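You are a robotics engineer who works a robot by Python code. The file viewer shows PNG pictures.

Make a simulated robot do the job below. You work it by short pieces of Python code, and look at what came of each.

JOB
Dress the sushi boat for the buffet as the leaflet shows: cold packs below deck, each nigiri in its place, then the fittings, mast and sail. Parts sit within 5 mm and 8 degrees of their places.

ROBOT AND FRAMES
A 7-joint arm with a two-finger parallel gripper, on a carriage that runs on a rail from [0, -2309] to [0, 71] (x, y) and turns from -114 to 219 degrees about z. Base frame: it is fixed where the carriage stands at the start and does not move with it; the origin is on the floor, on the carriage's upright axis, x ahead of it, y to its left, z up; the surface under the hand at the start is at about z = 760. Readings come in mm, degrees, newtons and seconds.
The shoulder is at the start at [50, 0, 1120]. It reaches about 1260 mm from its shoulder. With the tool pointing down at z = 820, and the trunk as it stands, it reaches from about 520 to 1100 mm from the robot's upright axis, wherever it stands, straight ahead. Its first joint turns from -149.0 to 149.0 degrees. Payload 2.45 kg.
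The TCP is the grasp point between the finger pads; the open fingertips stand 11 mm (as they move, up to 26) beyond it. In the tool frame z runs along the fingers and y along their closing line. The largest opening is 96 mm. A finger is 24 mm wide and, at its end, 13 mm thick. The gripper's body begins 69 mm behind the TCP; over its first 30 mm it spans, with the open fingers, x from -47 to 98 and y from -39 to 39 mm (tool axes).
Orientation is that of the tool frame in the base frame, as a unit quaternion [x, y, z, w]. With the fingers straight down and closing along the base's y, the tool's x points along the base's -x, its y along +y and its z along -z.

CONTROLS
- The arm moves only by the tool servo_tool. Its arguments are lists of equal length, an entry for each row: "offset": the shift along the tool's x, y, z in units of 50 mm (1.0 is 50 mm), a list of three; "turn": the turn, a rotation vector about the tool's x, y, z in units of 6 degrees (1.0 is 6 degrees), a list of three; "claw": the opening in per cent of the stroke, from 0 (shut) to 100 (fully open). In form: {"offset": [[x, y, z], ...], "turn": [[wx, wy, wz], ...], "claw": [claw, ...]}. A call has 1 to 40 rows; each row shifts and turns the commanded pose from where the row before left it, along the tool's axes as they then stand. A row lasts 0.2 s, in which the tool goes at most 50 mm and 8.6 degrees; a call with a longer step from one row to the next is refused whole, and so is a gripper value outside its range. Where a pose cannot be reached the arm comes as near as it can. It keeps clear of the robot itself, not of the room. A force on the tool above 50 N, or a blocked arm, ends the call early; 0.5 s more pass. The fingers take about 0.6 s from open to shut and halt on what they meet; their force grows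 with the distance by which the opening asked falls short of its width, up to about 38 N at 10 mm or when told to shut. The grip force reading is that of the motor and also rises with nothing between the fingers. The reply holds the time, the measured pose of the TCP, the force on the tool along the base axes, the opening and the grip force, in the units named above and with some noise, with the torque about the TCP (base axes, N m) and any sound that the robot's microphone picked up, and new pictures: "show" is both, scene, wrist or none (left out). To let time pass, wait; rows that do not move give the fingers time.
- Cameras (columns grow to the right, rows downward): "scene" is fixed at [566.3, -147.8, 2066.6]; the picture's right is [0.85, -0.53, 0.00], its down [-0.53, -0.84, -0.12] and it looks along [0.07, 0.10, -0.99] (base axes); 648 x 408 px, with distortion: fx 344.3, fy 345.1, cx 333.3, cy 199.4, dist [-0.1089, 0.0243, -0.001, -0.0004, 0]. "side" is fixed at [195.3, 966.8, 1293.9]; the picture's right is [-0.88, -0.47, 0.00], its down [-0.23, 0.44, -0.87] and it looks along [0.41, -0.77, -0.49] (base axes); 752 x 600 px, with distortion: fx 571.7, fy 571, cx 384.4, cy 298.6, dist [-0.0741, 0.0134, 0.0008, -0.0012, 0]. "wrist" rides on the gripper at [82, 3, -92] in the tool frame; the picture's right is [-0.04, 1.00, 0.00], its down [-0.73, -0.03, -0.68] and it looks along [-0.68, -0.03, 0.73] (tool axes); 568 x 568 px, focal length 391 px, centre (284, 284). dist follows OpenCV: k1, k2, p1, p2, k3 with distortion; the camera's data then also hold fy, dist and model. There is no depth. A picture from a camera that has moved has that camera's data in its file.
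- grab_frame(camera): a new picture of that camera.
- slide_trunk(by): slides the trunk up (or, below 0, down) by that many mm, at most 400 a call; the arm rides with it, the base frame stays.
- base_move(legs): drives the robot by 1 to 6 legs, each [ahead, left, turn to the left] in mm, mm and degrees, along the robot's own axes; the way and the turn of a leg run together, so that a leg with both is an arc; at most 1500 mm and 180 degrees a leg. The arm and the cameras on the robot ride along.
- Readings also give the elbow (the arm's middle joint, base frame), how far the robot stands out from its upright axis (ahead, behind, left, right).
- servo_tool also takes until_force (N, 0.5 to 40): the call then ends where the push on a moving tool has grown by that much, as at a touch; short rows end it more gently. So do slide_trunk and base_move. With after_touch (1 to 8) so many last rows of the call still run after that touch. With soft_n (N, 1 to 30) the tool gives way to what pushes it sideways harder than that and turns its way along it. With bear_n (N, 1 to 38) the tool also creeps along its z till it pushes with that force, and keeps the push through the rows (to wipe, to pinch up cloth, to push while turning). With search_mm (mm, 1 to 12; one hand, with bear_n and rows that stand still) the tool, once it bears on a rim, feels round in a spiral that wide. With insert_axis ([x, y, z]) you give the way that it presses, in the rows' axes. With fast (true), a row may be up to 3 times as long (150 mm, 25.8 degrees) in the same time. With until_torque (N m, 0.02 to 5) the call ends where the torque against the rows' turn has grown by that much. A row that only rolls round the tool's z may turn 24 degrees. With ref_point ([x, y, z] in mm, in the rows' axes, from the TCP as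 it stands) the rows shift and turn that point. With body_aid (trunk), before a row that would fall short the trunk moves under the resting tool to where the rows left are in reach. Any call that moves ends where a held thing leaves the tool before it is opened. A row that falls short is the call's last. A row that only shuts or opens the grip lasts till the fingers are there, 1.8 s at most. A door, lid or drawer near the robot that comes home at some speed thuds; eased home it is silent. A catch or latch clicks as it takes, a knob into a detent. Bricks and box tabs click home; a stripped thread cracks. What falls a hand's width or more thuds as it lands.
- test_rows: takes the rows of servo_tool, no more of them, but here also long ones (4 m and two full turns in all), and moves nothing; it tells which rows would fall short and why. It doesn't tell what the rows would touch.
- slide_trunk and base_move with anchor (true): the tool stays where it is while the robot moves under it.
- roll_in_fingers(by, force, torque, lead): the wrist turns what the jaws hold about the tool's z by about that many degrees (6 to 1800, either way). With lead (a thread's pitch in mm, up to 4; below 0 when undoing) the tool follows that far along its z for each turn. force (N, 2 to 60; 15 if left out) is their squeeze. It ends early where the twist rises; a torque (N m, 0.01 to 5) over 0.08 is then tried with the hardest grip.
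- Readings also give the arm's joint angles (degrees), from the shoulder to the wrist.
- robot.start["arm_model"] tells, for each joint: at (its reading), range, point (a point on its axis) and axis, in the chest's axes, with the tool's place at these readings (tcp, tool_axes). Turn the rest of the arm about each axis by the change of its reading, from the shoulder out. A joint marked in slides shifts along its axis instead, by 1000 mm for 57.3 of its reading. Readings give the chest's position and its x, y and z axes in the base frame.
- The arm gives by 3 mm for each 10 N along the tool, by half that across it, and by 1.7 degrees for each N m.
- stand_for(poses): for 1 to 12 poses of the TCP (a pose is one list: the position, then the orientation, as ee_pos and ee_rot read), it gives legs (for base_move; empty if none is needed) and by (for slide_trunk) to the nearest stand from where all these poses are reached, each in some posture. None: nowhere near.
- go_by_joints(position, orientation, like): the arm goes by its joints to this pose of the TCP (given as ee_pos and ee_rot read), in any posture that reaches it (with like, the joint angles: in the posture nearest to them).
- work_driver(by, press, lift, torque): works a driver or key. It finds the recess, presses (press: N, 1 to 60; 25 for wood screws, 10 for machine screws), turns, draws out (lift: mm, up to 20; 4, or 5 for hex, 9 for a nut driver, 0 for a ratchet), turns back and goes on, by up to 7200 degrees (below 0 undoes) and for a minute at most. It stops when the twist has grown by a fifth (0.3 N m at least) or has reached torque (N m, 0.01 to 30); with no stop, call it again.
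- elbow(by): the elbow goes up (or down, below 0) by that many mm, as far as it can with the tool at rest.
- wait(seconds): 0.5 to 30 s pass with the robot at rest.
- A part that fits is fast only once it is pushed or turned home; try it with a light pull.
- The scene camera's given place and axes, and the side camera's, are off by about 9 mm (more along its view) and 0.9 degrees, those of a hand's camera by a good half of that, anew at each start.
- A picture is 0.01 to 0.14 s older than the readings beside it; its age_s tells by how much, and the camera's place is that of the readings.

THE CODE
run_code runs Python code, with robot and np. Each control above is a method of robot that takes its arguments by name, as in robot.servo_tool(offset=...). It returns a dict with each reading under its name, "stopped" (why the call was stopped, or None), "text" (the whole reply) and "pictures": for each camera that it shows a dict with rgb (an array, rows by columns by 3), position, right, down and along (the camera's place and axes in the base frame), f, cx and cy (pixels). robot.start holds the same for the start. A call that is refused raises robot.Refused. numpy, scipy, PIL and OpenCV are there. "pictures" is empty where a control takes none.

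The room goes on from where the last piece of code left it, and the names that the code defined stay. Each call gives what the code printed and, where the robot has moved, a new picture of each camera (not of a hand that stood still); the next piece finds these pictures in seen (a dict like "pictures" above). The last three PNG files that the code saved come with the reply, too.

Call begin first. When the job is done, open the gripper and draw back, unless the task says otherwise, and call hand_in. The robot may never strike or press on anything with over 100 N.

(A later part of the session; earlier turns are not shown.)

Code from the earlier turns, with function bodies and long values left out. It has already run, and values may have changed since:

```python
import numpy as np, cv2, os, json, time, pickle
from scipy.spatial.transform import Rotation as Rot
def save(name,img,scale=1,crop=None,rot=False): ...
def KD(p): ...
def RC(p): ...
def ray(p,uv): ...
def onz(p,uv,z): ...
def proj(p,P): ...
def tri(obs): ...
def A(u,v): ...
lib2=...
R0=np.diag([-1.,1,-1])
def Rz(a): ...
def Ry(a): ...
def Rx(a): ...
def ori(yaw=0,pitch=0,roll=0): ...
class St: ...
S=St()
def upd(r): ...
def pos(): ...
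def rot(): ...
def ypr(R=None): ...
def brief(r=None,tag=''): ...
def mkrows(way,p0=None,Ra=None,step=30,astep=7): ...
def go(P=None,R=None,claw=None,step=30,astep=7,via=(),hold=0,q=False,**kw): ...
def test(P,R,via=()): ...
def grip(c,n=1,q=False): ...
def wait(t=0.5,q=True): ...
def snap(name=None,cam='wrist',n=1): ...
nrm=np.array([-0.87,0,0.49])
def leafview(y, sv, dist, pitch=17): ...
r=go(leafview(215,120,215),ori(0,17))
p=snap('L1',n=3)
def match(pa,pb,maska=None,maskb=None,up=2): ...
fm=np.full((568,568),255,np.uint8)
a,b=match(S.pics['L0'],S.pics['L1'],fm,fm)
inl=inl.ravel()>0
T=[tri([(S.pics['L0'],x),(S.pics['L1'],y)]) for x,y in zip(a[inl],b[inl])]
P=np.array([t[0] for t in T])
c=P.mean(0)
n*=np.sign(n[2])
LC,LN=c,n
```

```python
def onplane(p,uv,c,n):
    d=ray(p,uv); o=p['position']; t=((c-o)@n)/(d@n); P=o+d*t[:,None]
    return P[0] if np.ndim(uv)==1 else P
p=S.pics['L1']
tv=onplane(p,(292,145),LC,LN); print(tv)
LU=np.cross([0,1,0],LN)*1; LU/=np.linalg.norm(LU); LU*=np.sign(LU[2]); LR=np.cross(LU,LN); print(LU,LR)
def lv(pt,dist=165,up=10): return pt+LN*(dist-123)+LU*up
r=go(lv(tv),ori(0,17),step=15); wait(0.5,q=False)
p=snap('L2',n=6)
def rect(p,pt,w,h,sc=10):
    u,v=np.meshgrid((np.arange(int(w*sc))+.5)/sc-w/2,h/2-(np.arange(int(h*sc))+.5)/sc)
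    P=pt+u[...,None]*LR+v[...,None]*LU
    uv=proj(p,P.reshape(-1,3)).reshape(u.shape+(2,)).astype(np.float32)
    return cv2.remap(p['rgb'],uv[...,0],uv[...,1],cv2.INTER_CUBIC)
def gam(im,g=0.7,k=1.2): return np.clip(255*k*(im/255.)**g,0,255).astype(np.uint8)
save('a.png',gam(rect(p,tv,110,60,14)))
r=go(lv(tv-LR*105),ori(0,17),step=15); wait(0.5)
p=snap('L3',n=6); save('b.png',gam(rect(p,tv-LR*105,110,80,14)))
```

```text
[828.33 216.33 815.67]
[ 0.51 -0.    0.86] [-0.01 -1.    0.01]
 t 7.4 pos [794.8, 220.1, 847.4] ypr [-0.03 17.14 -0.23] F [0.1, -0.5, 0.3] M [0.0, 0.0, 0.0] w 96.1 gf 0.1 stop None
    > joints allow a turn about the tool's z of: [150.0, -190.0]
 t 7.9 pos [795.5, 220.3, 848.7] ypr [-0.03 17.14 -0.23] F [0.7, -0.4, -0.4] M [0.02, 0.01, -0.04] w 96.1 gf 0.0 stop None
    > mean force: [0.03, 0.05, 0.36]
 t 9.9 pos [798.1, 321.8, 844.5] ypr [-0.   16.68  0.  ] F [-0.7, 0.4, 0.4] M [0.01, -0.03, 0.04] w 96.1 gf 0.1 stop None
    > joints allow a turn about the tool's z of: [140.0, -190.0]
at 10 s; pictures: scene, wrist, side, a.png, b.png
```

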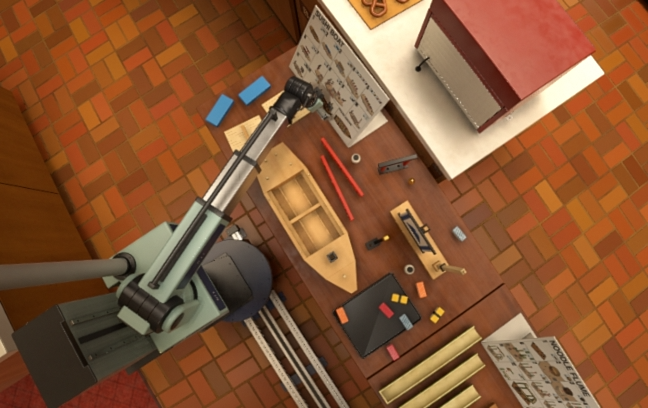

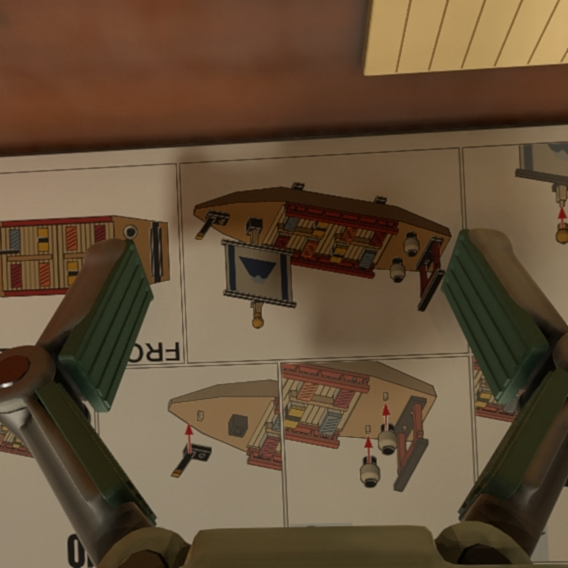

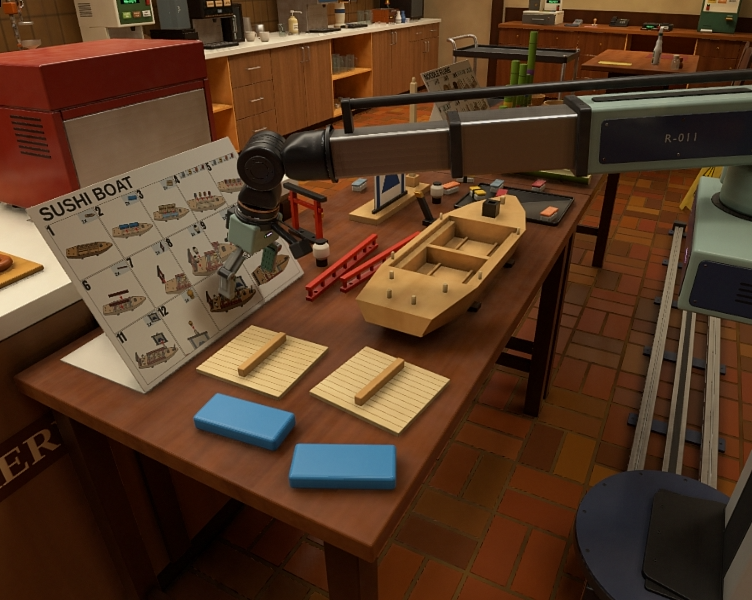

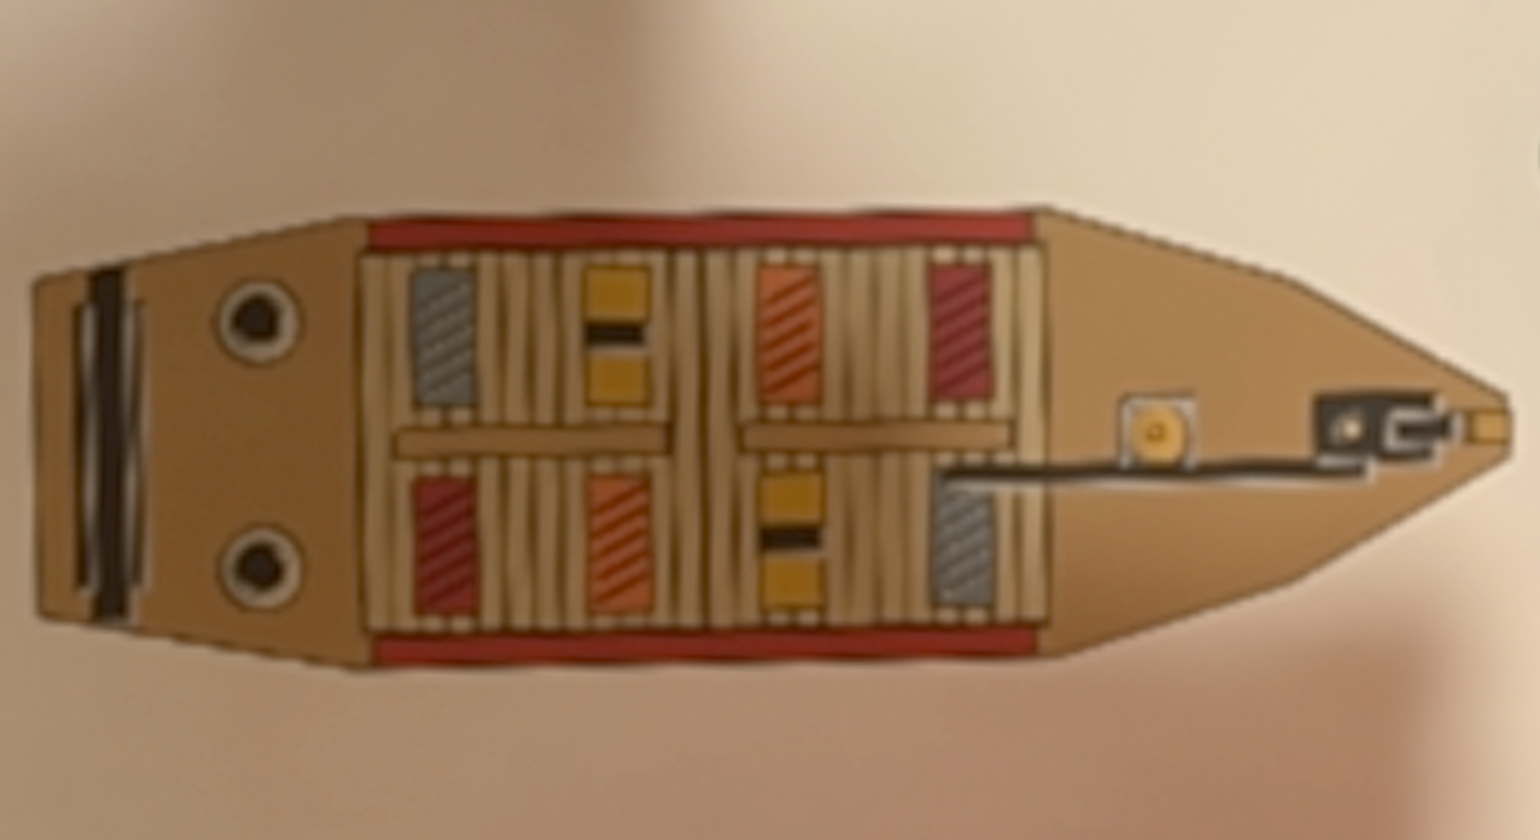

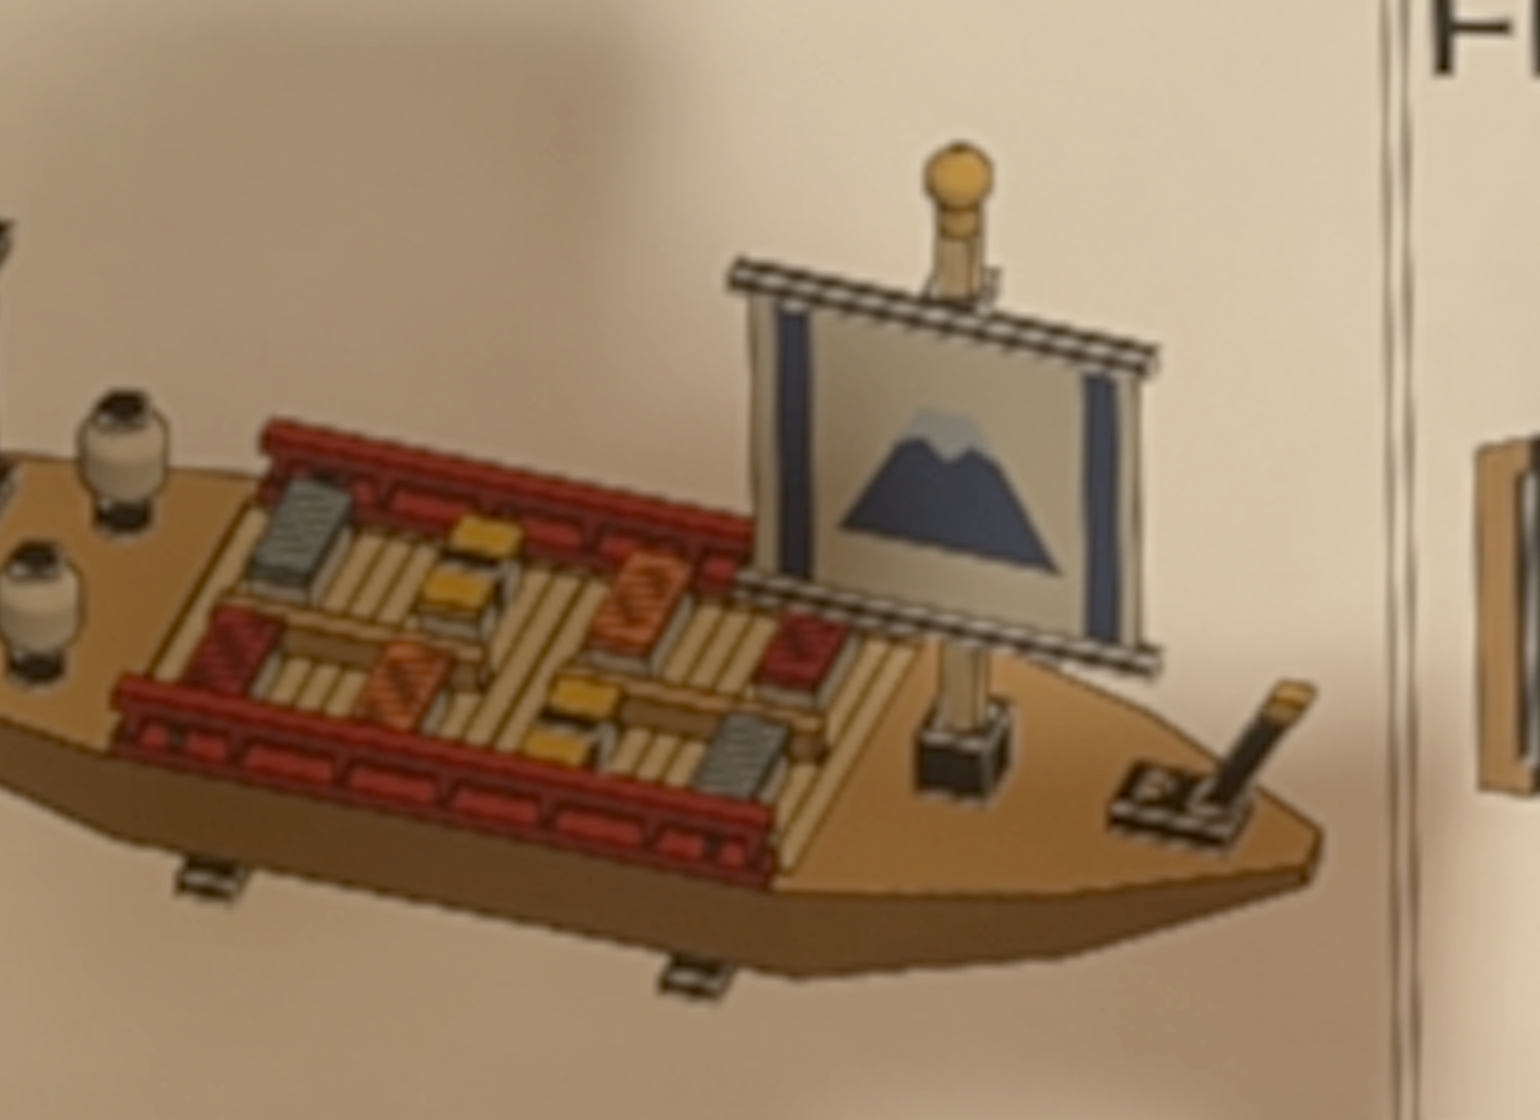

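```python
p0=S.pics['L0']
def B(u,v): return (567-((u+.5)/2-.5),567-((v+.5)/2-.5))
pan={n:onplane(p0,B(*uv),LC,LN) for n,uv in {2:(303,375),3:(517,365),4:(725,358),7:(315,605),8:(525,598),9:(735,585),11:(108,840),12:(325,830)}.items()}
pan[1]=2*pan[2]-pan[3]; pan[5]=2*pan[4]-pan[3]; pan[6]=2*pan[7]-pan[8]; pan[10]=2*pan[9]-pan[8]
ims={}
for n in [12,11,6,7,8,9,10,5,4,3,2,1]:
    r=go(lv(pan[n],168,8),ori(0,17),step=25,q=True); wait(0.5)
    p=snap('P%d'%n,n=4); ims[n]=gam(rect(p,pan[n],84,90,9))
    print(n,pos()-lv(pan[n],168,8),ypr())
def grid(l): return np.vstack([np.hstack([ims[i] for i in row]) for row in l])
save('a.png',grid([[1,2],[3,4]])); save('b.png',grid([[5,6],[7,8]])); save('c.png',grid([[9,10],[11,12]]))
r=go(lv(pan[2],300,8),ori(0,17))
```

```text
12 [-0.34 -0.05 -0.48] [ 0.07 17.02  0.45]
11 [-1.43 -1.98  0.33] [-0.02 17.02 -0.11]
6 [-0.1   0.83  0.05] [-0.02 17.02 -0.11]
7 [ 1.55  0.87 -1.69] [-0.02 17.02 -0.11]
8 [-0.41  0.61  1.06] [-0.02 17.02 -0.11]
9 [-0.22  1.58  0.32] [ 0.03 17.25  0.23]
10 [ 0.86 -2.35  1.17] [ 0.13 16.8   0.1 ]
5 [-0.51 -0.09 -1.52] [ 0.13 16.8   0.1 ]
4 [-0.89 -0.17  1.01] [ 0.08 17.14 -0.24]
3 [ 1.24 -0.15 -0.26] [ 0.02 16.91  0.11]
2 [0.39 1.09 0.12] [-0.   16.91  0.  ]
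1 [-0.55 -0.86 -0.8 ] [-0.   16.91  0.  ]
 t 34.6 pos [771.7, 441.1, 1059.9] ypr [-0.08 17.14  0.24] F [-0.1, -0.4, -0.2] M [0.01, -0.02, 0.0] w 96.1 gf 0.1 stop None
    > joints allow a turn about the tool's z of: [130.0, -200.0]
at 35 s; pictures: scene, wrist, side, a.png, b.png, c.png
```

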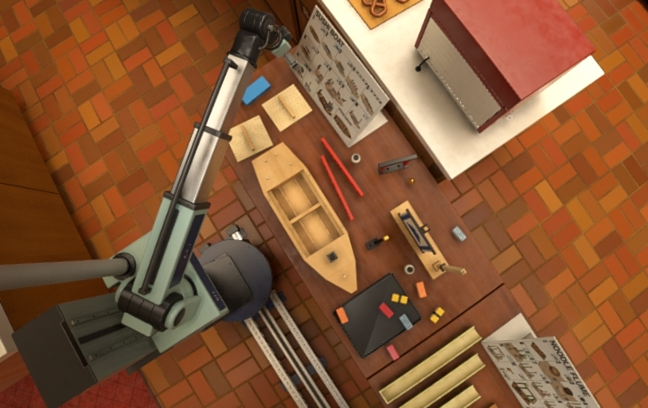

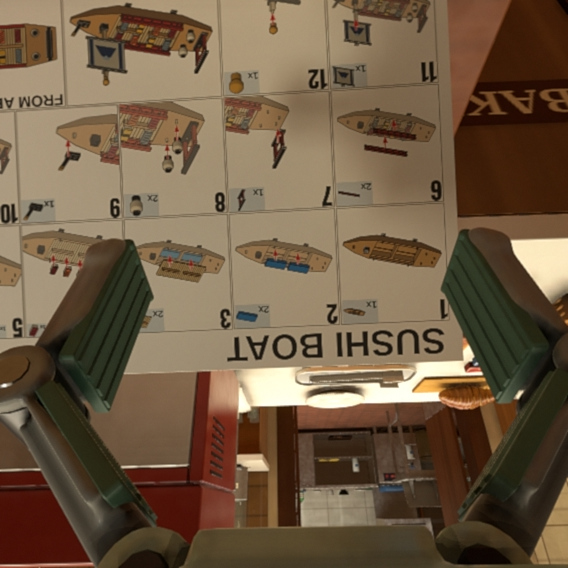

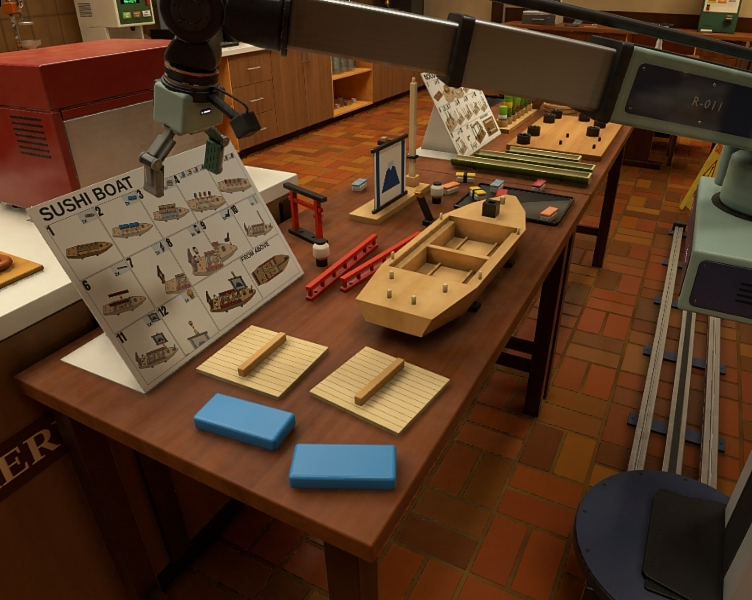

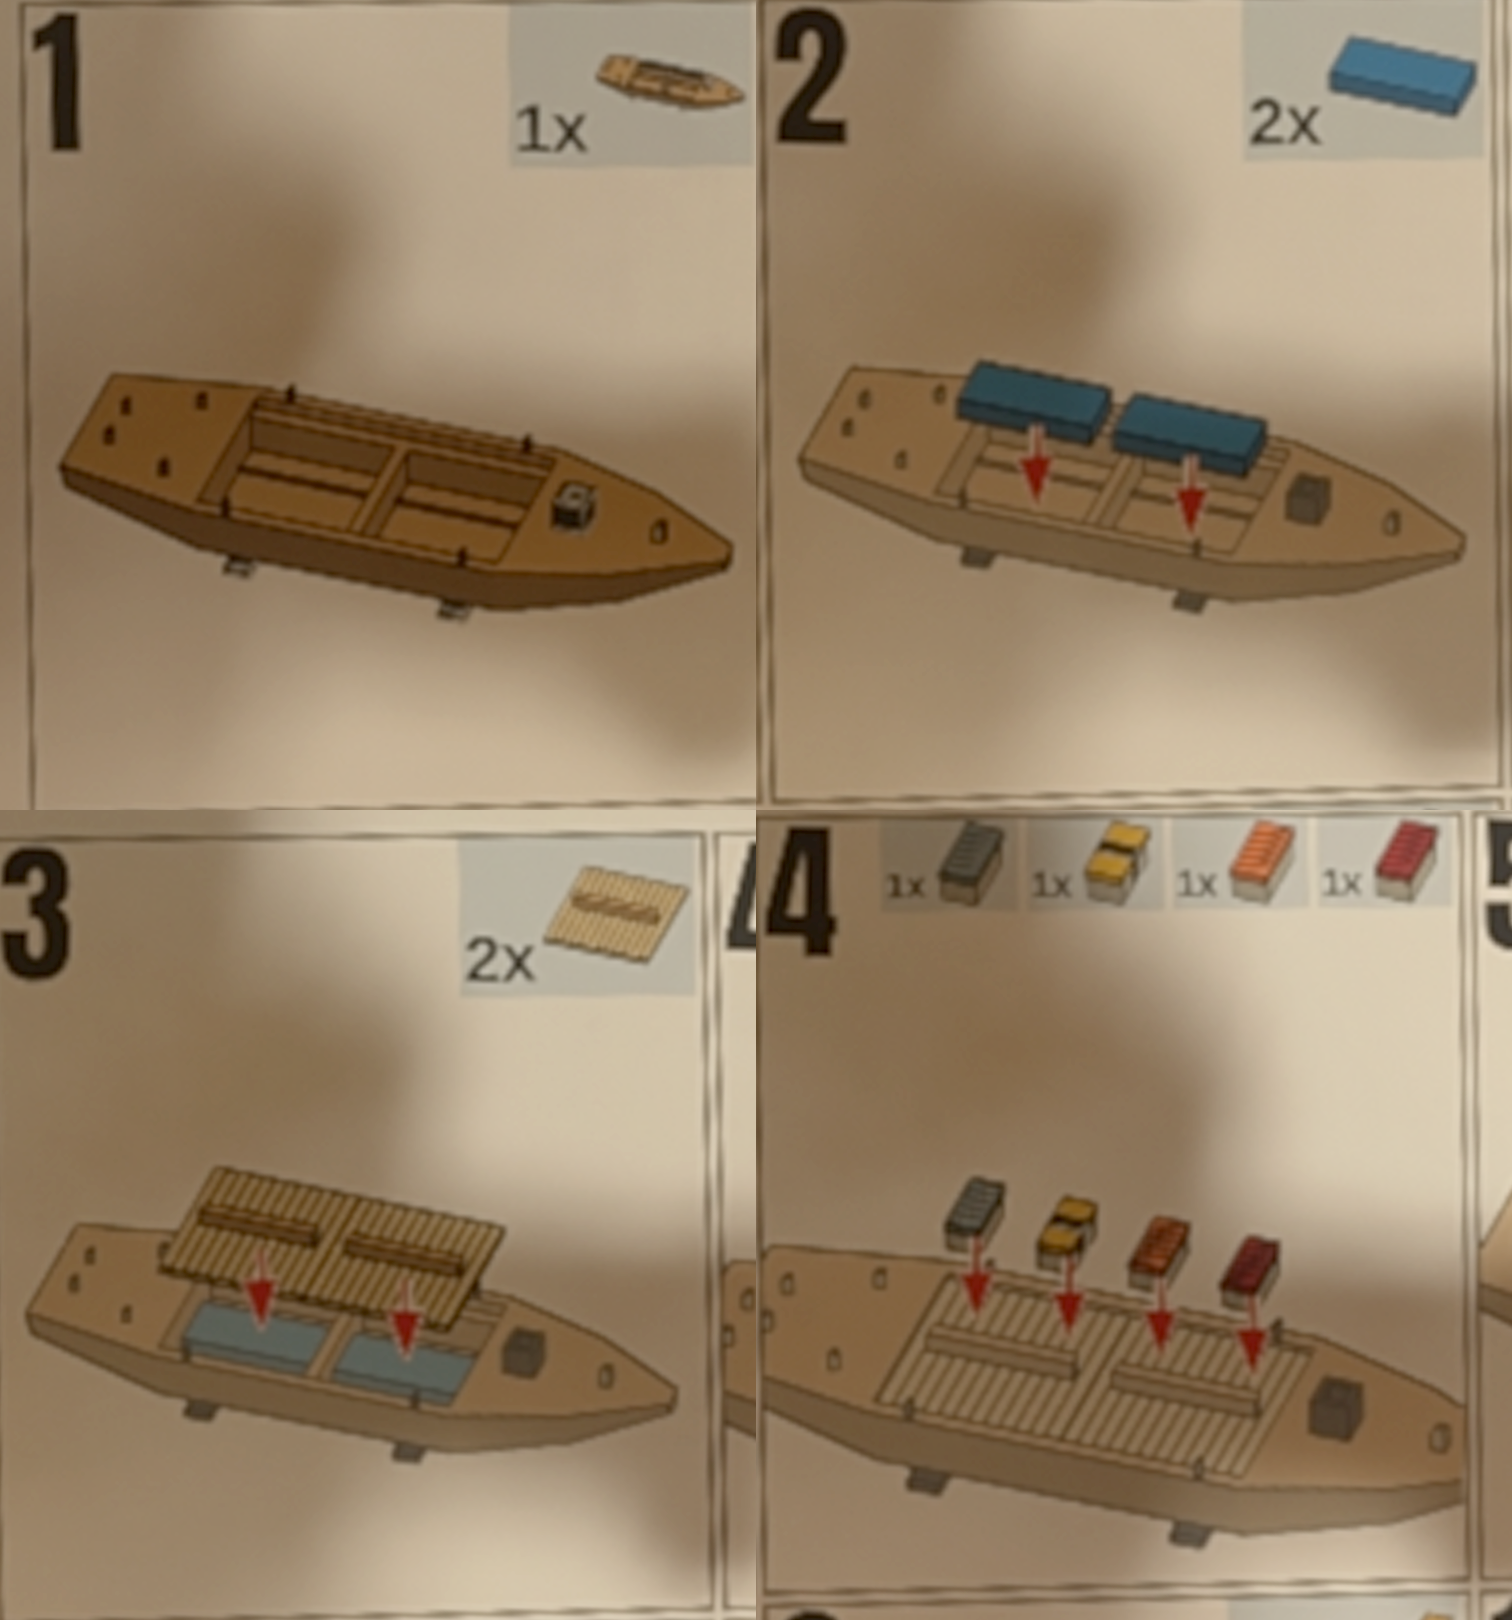

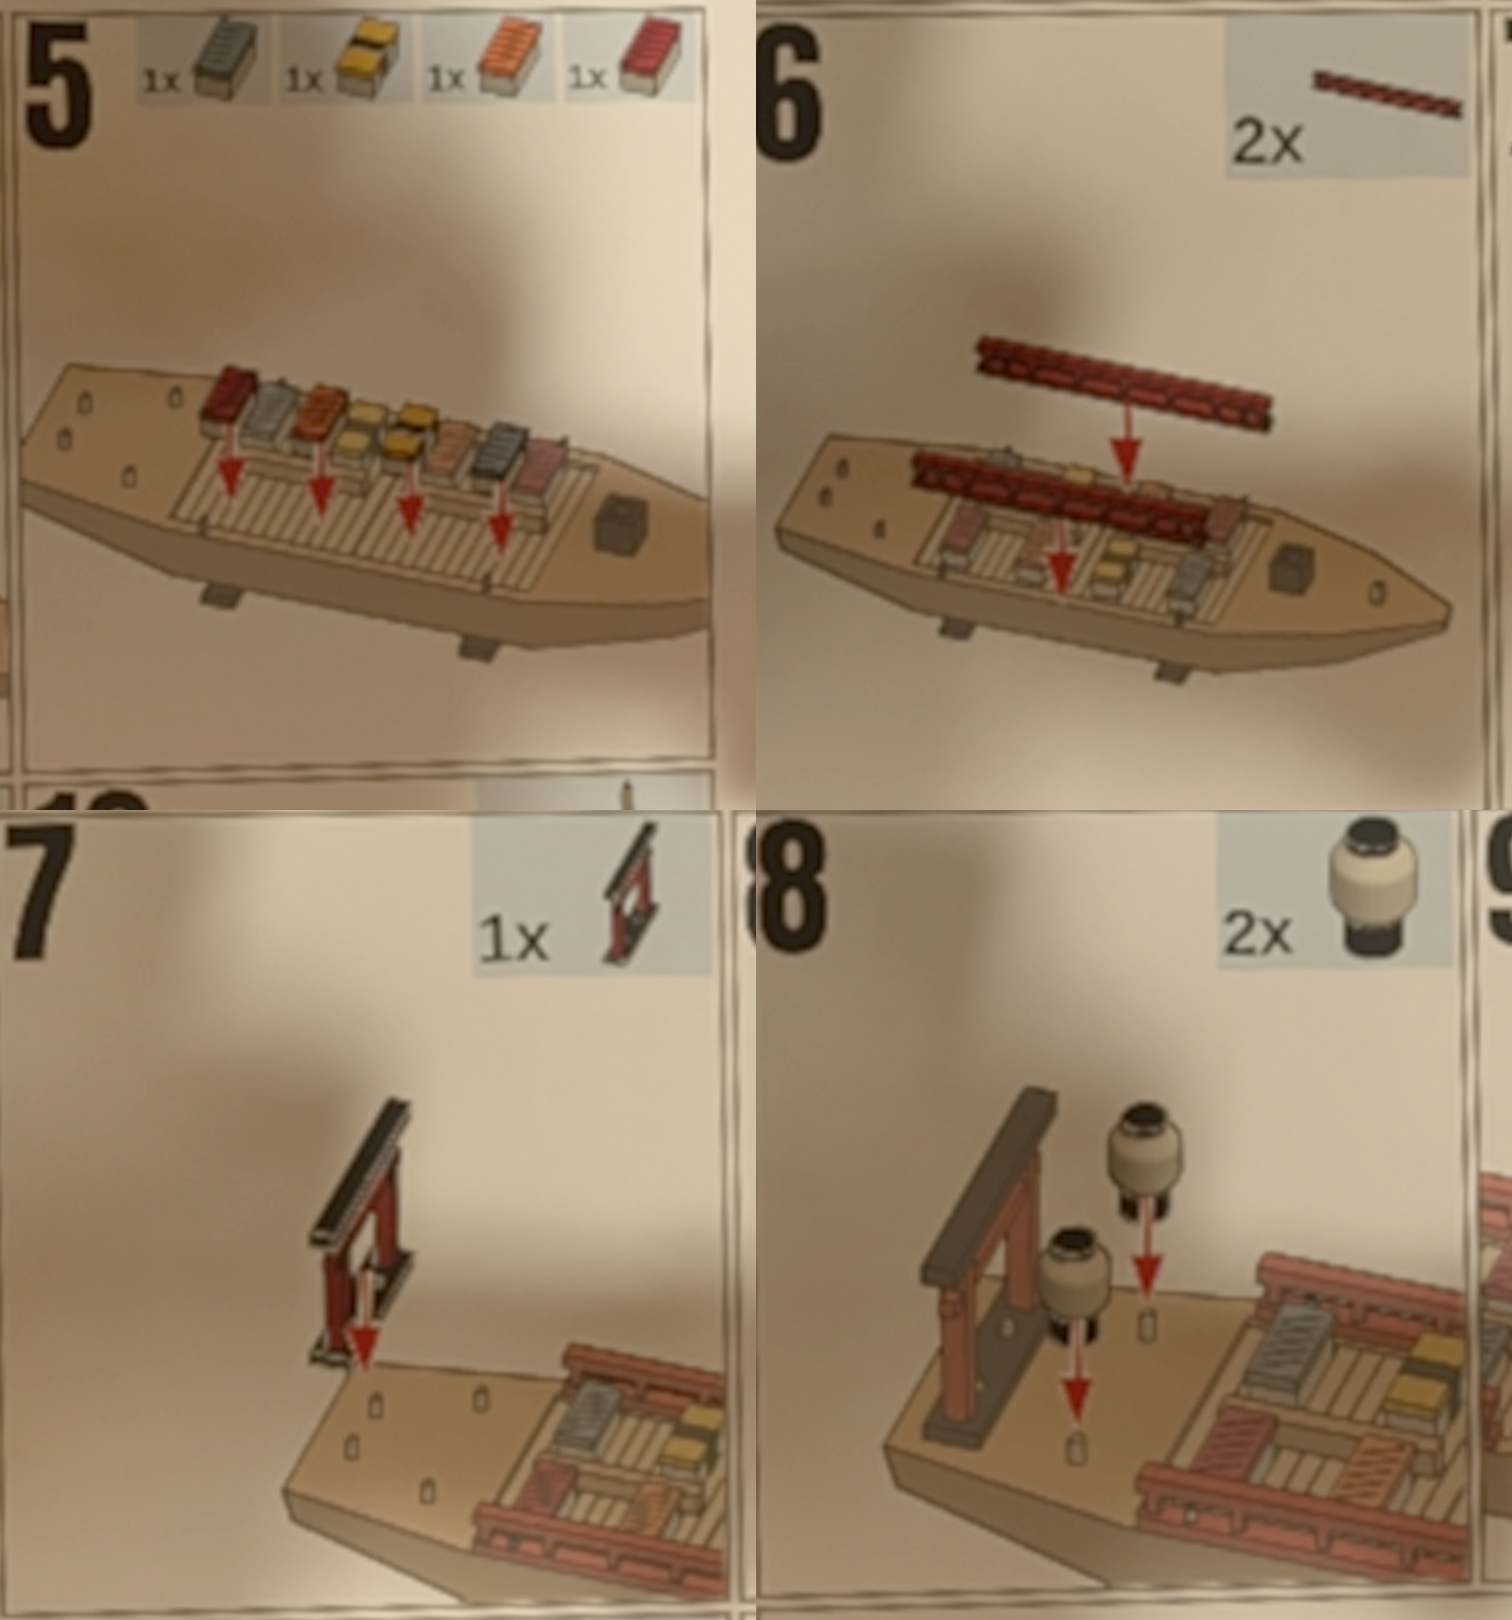

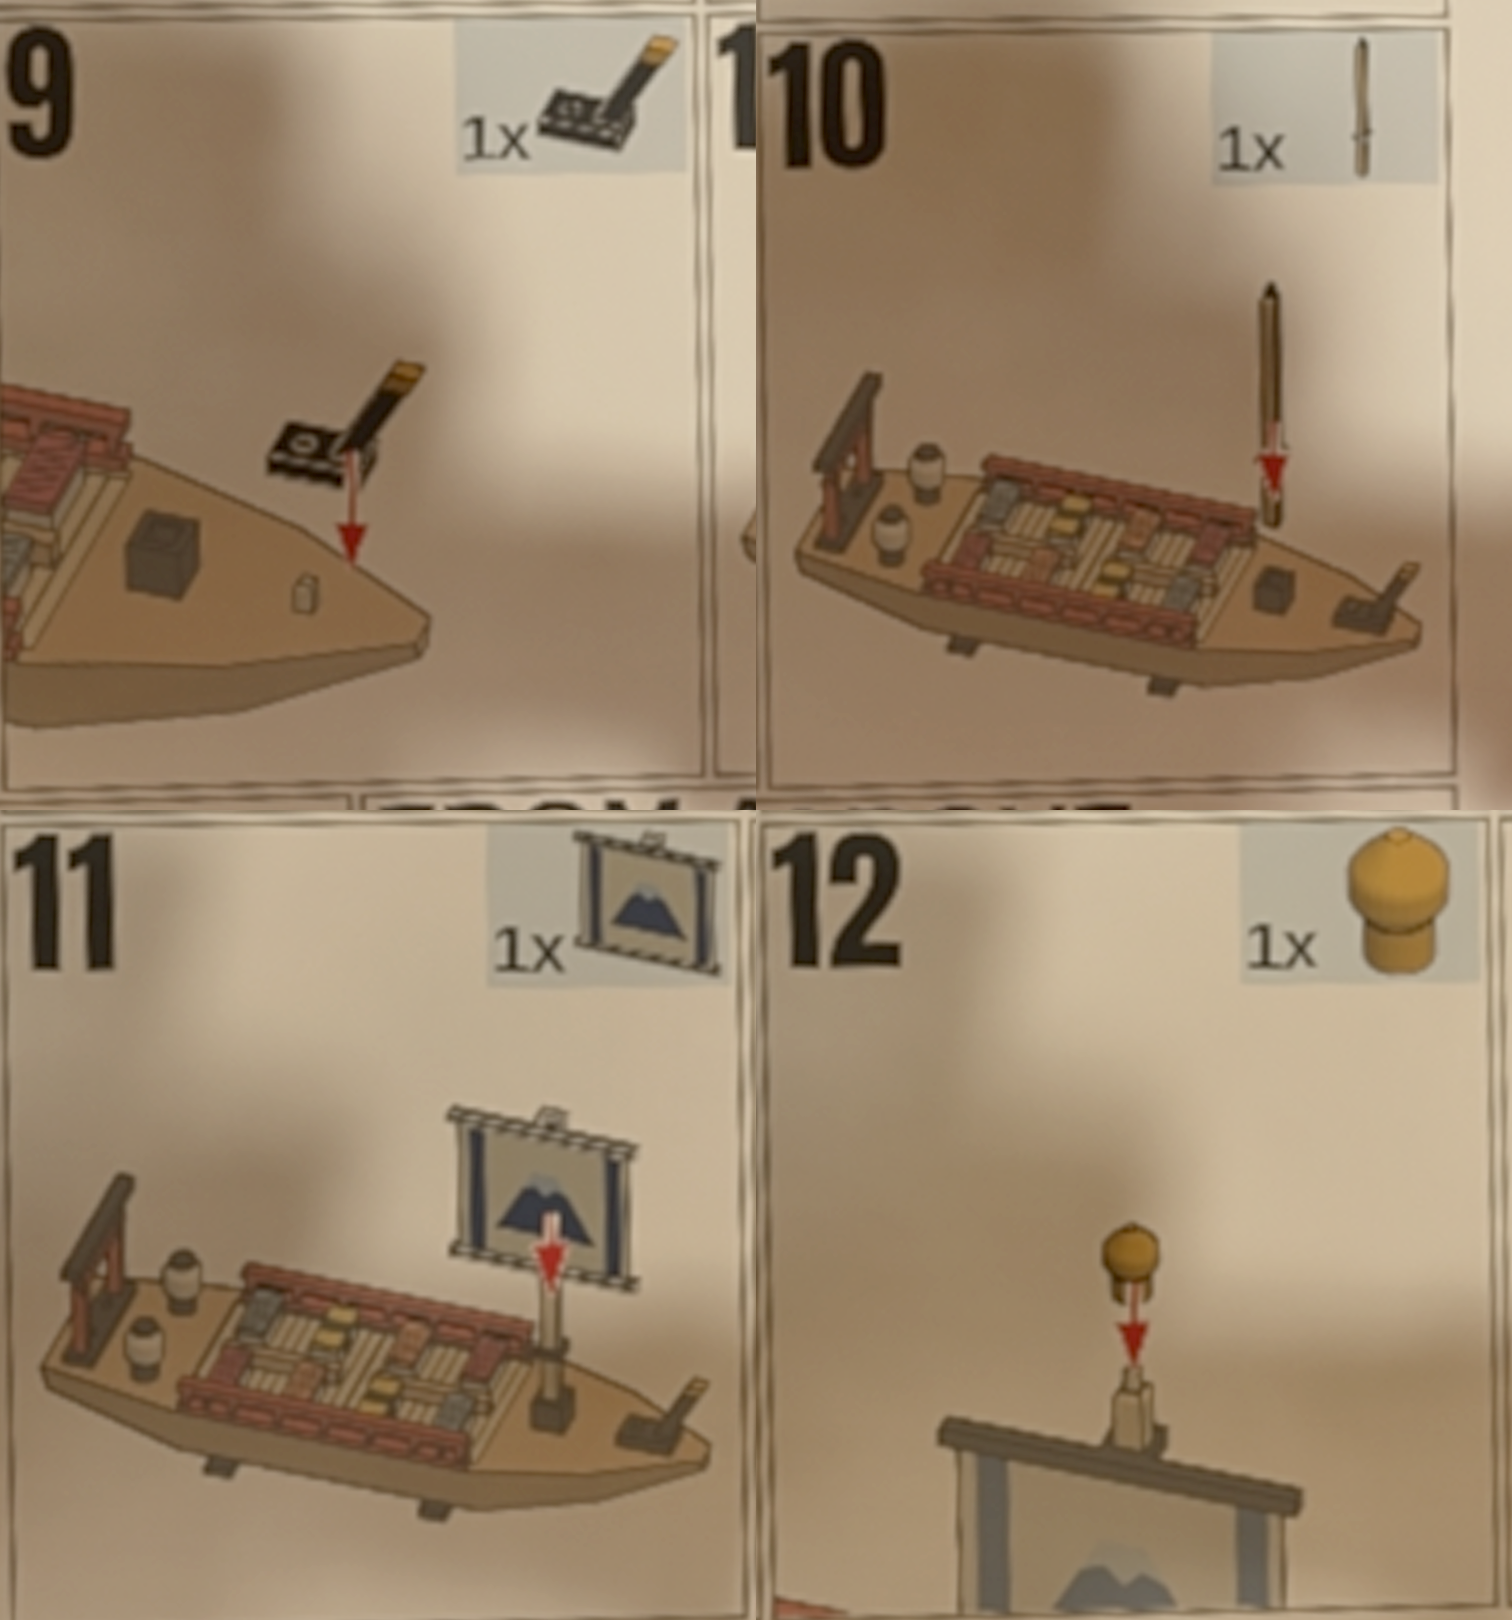

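```python
for k in ['L0','L1','P1','P5']:
    p=S.pics[k]; print(p['R'].T@(p['position']-p['tcp']), (RC(p)@p['R']).ravel())
CAMt=np.array([81.6,3.4,-91.5]); 
ax=RC(S.pics['L0'])@S.pics['L0']['R']; AL=ax[2]
def lookpose(target,R,dist):
    cam=np.array(target)-R@AL*dist
    return cam-R@CAMt
ctr=pan[8]
poses=[]
for (y,pi,ro,d,dy) in [(0,17,0,280,0),(35,10,0,300,30),(35,30,-15,280,30),(15,40,15,260,0),(-20,40,-15,260,-30),(-40,25,15,300,-30),(-40,5,0,300,-30),(0,-5,0,270,0),(10,5,-22,290,20),(-10,10,22,290,-20),(55,15,-25,300,60),(-55,15,25,300,-60)]:
    R=ori(y,pi,ro); P=lookpose(ctr+np.array([0,dy,0])+LU*25,R,d); poses.append((P,R)); print(P,(P-LC)@LN,test(P,R))
```

```text
[ 80.87   2.98 -94.07] [-0.04  1.    0.   -0.73 -0.03 -0.68 -0.68 -0.03  0.74]
[ 81.72   3.48 -94.07] [-0.04  1.   -0.   -0.73 -0.03 -0.68 -0.68 -0.03  0.73]
[ 81.13   1.7  -91.03] [-0.04  1.   -0.   -0.73 -0.03 -0.68 -0.68 -0.03  0.73]
[ 81.51   2.35 -92.28] [-0.04  1.    0.   -0.73 -0.03 -0.68 -0.68 -0.03  0.73]
[749.94 360.27 988.95] 157.35440709199986 every row is in reach
[ 767.66  308.44 1017.17] 155.66910898644008 every row is in reach
[754.32 312.51 953.63] 135.02325815469865 every row is in reach
[755.08 320.3  927.15] 121.05404016350859 every row is in reach
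[761.02 379.88 925.35] 115.84945119971461 every row is in reach
[752.41 422.52 975.7 ] 149.3711756880035 every row is in reach
[ 788.21  414.84 1029.16] 145.49009931584504 every row is in reach
[ 795.14  360.01 1026.61] 137.4709678500903 every row is in reach
[ 755.69  399.5  1012.73] 164.98715469923005 every row is in reach
[ 748.72  326.61 1005.43] 166.29418495077084 every row is in reach
[764.55 317.64 993.73] 146.5916480666304 every row is in reach
[771.28 399.62 997.56] 143.8599817619213 every row is in reach
at 35 s; pictures: scene, wrist, side
```

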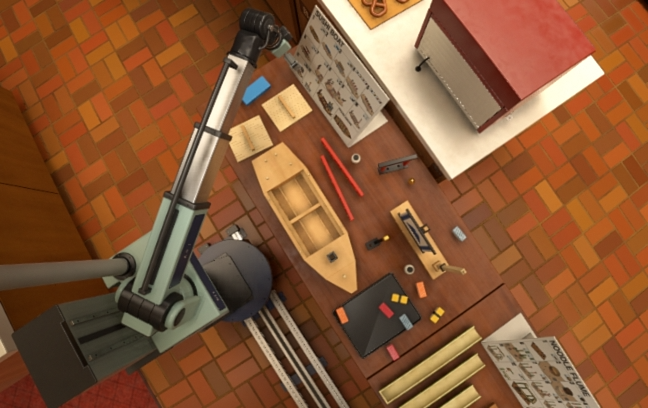

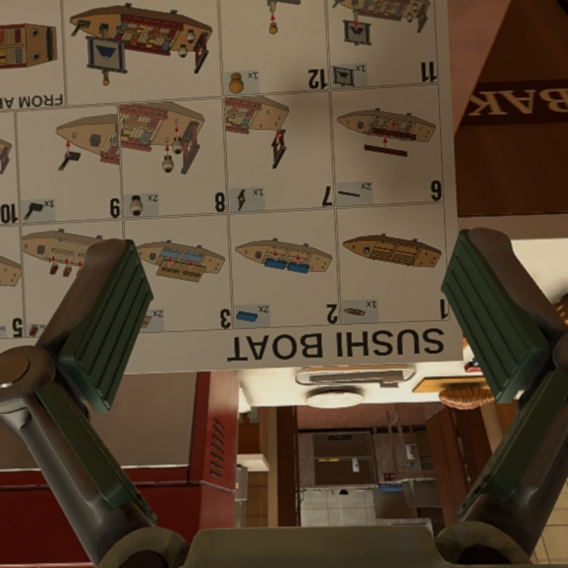

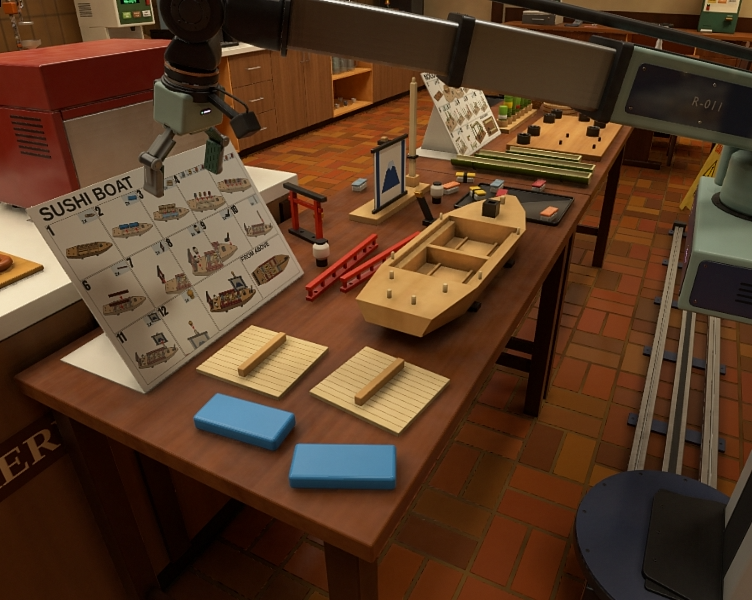

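```python
for i in range(8):
    wait(2 if i<6 else 10); p=snap(); print(S.last['time'],pos(),S.last['ee_rot'],p['position'],p['along'],p['R'].T@(p['position']-p['tcp']),S.last['joint angles'])
for i in range(6):
    r=upd(robot.servo_tool(offset=[[0.2*(1 if i<3 else -1),0,0]],turn=[[0,0,0]],claw=[100])); wait(0.5); p=snap()
    print(S.last['time'],pos(),S.last['ee_rot'],p['position'],p['along'],p['R'].T@(p['position']-p['tcp']),S.last['joint angles'])
```

```text
36.6 [ 771.7  441.  1059.9] [0.0, 0.988, -0.001, 0.152] [ 667.3  445.2 1124.5] [ 0.87 -0.03 -0.5 ] [ 80.15   4.04 -93.  ] [-33.9, 100.5, 9.9, 9.9, -9.7, -86.0, 33.4]
38.6 [ 771.7  441.  1059.9] [0.0, 0.988, -0.001, 0.152] [ 667.2  445.2 1124.5] [ 0.87 -0.03 -0.5 ] [ 80.25   4.04 -93.03] [-33.9, 100.5, 9.9, 9.9, -9.7, -86.0, 33.4]
40.6 [ 771.7  441.  1059.9] [0.0, 0.988, -0.001, 0.152] [ 667.3  445.2 1124.5] [ 0.87 -0.03 -0.5 ] [ 80.15   4.04 -93.  ] [-33.9, 100.5, 9.9, 9.9, -9.7, -86.0, 33.4]
42.6 [ 771.7  441.  1059.9] [0.0, 0.988, -0.001, 0.152] [ 667.2  445.1 1124.5] [ 0.87 -0.03 -0.5 ] [ 80.25   3.94 -93.03] [-33.9, 100.5, 9.9, 9.9, -9.7, -86.0, 33.4]
44.6 [ 771.7  441.  1059.9] [0.0, 0.988, -0.001, 0.152] [ 667.3  445.2 1124.5] [ 0.87 -0.03 -0.5 ] [ 80.15   4.04 -93.  ] [-33.9, 100.5, 9.9, 9.9, -9.7, -86.0, 33.4]
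46.6 [ 771.6  441.  1059.9] [0.0, 0.988, -0.001, 0.152] [ 667.2  445.1 1124.5] [ 0.87 -0.03 -0.5 ] [ 80.15   3.94 -93.  ] [-33.9, 100.5, 9.9, 9.9, -9.7, -86.0, 33.4]
56.6 [ 771.7  441.  1059.9] [0.0, 0.988, -0.001, 0.152] [ 667.3  445.2 1124.5] [ 0.87 -0.03 -0.5 ] [ 80.15   4.04 -93.  ] [-33.9, 100.5, 9.9, 9.9, -9.7, -86.0, 33.4]
66.6 [ 771.7  441.  1059.9] [0.0, 0.988, -0.001, 0.152] [ 667.3  445.2 1124.5] [ 0.87 -0.03 -0.5 ] [ 80.15   4.04 -93.  ] [-33.9, 100.5, 9.9, 9.9, -9.7, -86.0, 33.4]
67.8 [ 762.   441.3 1057.2] [0.0, 0.988, 0.0, 0.152] [ 656.3  444.7 1120.1] [ 0.87 -0.03 -0.5 ] [ 81.91   3.4  -91.76] [-34.3, 100.4, 9.7, 9.7, -9.8, -86.0, 33.8]
69.0 [ 753.2  442.3 1055. ] [0.0, 0.988, 0.0, 0.152] [ 647.4  445.2 1118.6] [ 0.87 -0.03 -0.5 ] [ 81.79   2.9  -92.46] [-34.8, 100.3, 9.4, 9.4, -9.9, -85.9, 34.2]
70.2 [ 742.9  441.4 1051. ] [0.0, 0.989, -0.001, 0.15] [ 636.7  445.4 1113.7] [ 0.87 -0.03 -0.5 ] [ 82.83   3.84 -91.38] [-35.2, 100.2, 9.2, 9.2, -10.0, -85.9, 34.6]
71.3 [ 752.1  442.2 1054.8] [0.0, 0.989, -0.001, 0.15] [ 645.8  446.2 1118.1] [ 0.87 -0.03 -0.5 ] [ 82.75   3.84 -91.98] [-34.8, 100.3, 9.4, 9.4, -10.0, -85.9, 34.3]
72.5 [ 760.8  441.6 1056.5] [0.0, 0.989, -0.001, 0.15] [ 654.1  444.3 1120.3] [ 0.87 -0.03 -0.5 ] [ 82.98   2.54 -92.57] [-34.4, 100.4, 9.6, 9.6, -9.8, -85.9, 33.8]
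73.7 [ 771.2  443.  1059.3] [0.0, 0.989, -0.001, 0.15] [ 666.3  445.8 1123.3] [ 0.87 -0.03 -0.5 ] [ 81.2    2.64 -92.23] [-34.0, 100.5, 9.9, 9.9, -9.7, -86.0, 33.5]
at 74 s; pictures: scene, wrist, side
```

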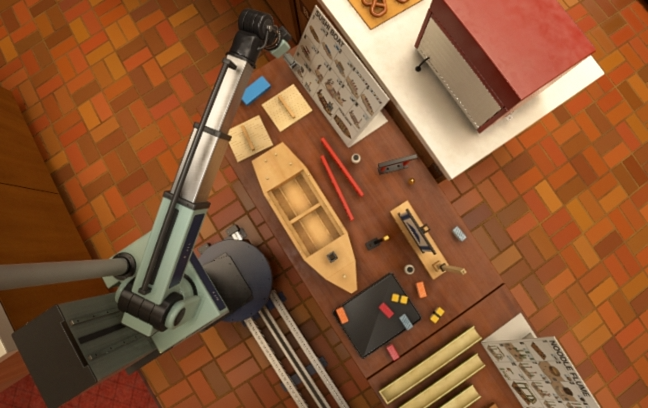

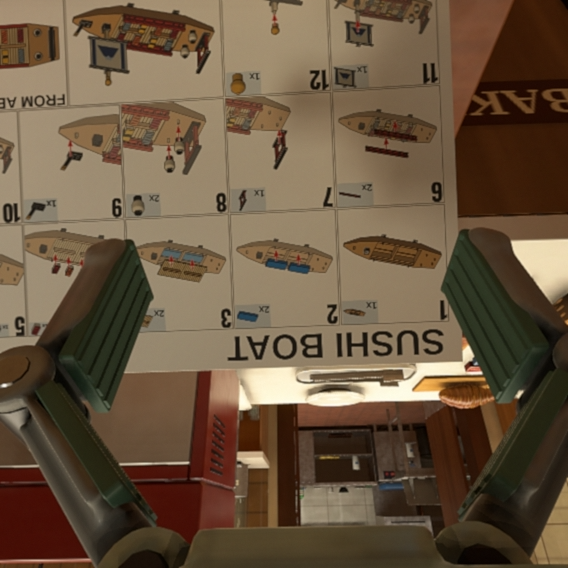

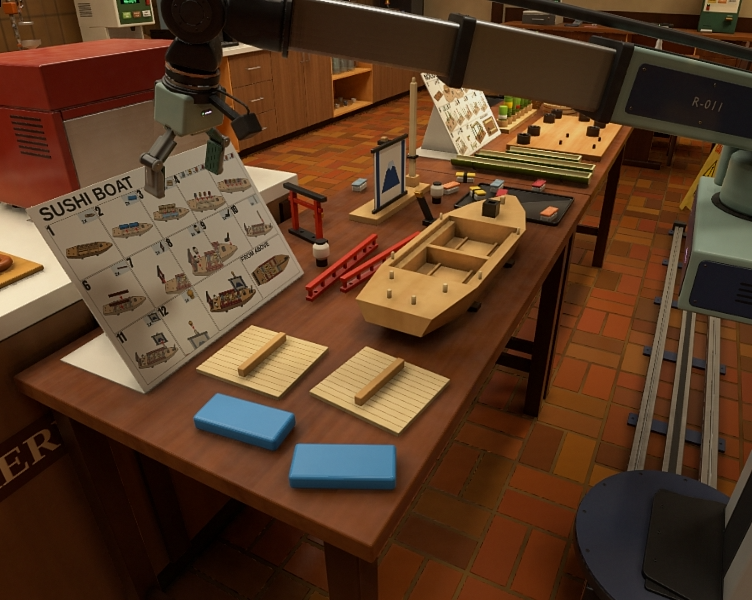

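```python
lib3=r'''
S.log=[]
def resync():
    S.cp=pos(); S.cR=rot()
def send(off,turn,claw=None,**kw):
    cl=[S.claw]*len(off) if claw is None else claw
    r=upd(robot.servo_tool(offset=off,turn=turn,claw=cl,**kw))
    for o,t in zip(off,turn):
        S.cp=S.cp+S.cR@np.array(o)*50; S.cR=S.cR@Rot.from_rotvec(np.radians(np.array(t)*6.)).as_matrix()
    return r
def go(P=None,R=None,claw=None,step=30,astep=7,via=(),hold=0,q=False,**kw):
    P=S.cp.copy() if P is None else P
    if claw is not None: S.claw=float(claw)
    off,turn=mkrows(list(via)+[(P,R)],S.cp,S.cR,step=step,astep=astep)
    off+=[[0,0,0]]*hold; turn+=[[0,0,0]]*hold
    for i in range(0,len(off),40):
        r=send(off[i:i+40],turn[i:i+40],**kw)
        if r['stopped']: resync(); break
    if not q or r['stopped']: brief(r)
    if not r['stopped'] and np.linalg.norm(pos()-S.cp)>5: print('  !! off command by',pos()-S.cp)
    return r
def snap(name=None,cam='wrist',n=1):
    ims=[]
    for i in range(n):
        r=robot.grab_frame(camera=cam); p=dict(r['pictures'][cam]); ims.append(p['rgb'].astype(np.float32))
    p['rgb']=np.clip(np.mean(ims,0)+.5,0,255).astype(np.uint8)
    p['tcp']=pos(); p['R']=rot(); p['cp']=S.cp.copy(); p['cR']=S.cR.copy(); p['q']=S.last['joint angles']; p['w']=S.last['grip_width']
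    if name: S.pics[name]=p
    return p
def rv(R): return np.degrees(Rot.from_matrix(R).as_rotvec())
'''
open('lib3.py','w').write(lib3); exec(lib3)
resync()
for i,(P,R) in enumerate(poses+[poses[0]]):
    r=go(P,R,q=True); wait(0.7); p=snap('C%d'%i,n=3)
    Rc=RC(p).T@ax
    print(i,'tcp-cmd',pos()-S.cp,'cam-cmd',p['position']-S.cR@CAMt-S.cp,'rot',rv(rot()@S.cR.T),rv(Rc@S.cR.T),S.last['trunk travel left (down, up)'])
save('a.png',np.vstack([np.hstack([S.pics['C%d'%(4*j+i)]['rgb'] for i in range(4)]) for j in range(3)]),0.7)
```

```text
0 tcp-cmd [2.26 0.63 1.25] cam-cmd [1.64 0.83 2.5 ] rot [ 0.02 -0.02 -0.11] [ 0.2  -0.09 -0.19] [-625.0, 85.0]
1 tcp-cmd [-1.06  0.16  1.33] cam-cmd [-0.46 -0.12  2.49] rot [ 0.2   0.08 -0.04] [ 0.18  0.1  -0.12] [-625.0, 85.0]
2 tcp-cmd [0.68 0.09 2.77] cam-cmd [-0.16 -1.18  3.32] rot [-0.11 -0.09 -0.32] [ 0.19 -0.11 -0.26] [-625.0, 85.0]
3 tcp-cmd [ 0.42 -0.9   2.45] cam-cmd [-0.53 -0.86  1.83] rot [ 0.05  0.06 -0.14] [ 0.2  -0.07 -0.41] [-625.0, 85.0]
4 tcp-cmd [-0.52 -1.98  2.25] cam-cmd [-0.39 -1.16  2.79] rot [ 0.16 -0.23 -0.29] [ 0.19 -0.48 -0.25] [-625.0, 85.0]
5 tcp-cmd [ 0.19 -1.82  0.8 ] cam-cmd [-1.48 -1.93  1.93] rot [-0.03 -0.21 -0.34] [ 0.11 -0.21 -0.47] [-625.0, 85.0]
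6 tcp-cmd [-0.91 -0.64  1.24] cam-cmd [ 0.09 -2.02  1.8 ] rot [-0.01  0.   -0.03] [ 0.07 -0.09 -0.09] [-625.0, 85.0]
7 tcp-cmd [ 1.56 -1.51  0.49] cam-cmd [-0.12 -1.81  1.32] rot [ 0.11 -0.07 -0.  ] [ 0.23 -0.07 -0.08] [-625.0, 85.0]
8 tcp-cmd [-0.39 -1.4   0.67] cam-cmd [-0.26 -2.11  0.33] rot [ 0.05 -0.25 -0.27] [ 0.09 -0.32 -0.29] [-625.0, 85.0]
9 tcp-cmd [ 2.38 -1.01  1.27] cam-cmd [ 1.26 -1.72  2.29] rot [ 0.3   0.12 -0.32] [ 0.23  0.03 -0.46] [-625.0, 85.0]
10 tcp-cmd [-0.05 -0.84  0.67] cam-cmd [-2.35 -1.34  0.45] rot [ 0.4  -0.07 -0.13] [ 0.43 -0.01 -0.12] [-625.0, 85.0]
11 tcp-cmd [-1.08 -2.02  2.24] cam-cmd [-1.13 -2.04  2.64] rot [ 0.22  0.2  -0.18] [ 0.35  0.11 -0.29] [-625.0, 85.0]
12 tcp-cmd [ 0.66 -0.47  0.05] cam-cmd [-0.36 -1.47  1.2 ] rot [ 0.26 -0.14 -0.19] [ 0.39 -0.25 -0.33] [-625.0, 85.0]
at 108 s; pictures: scene, wrist, side, a.png
```

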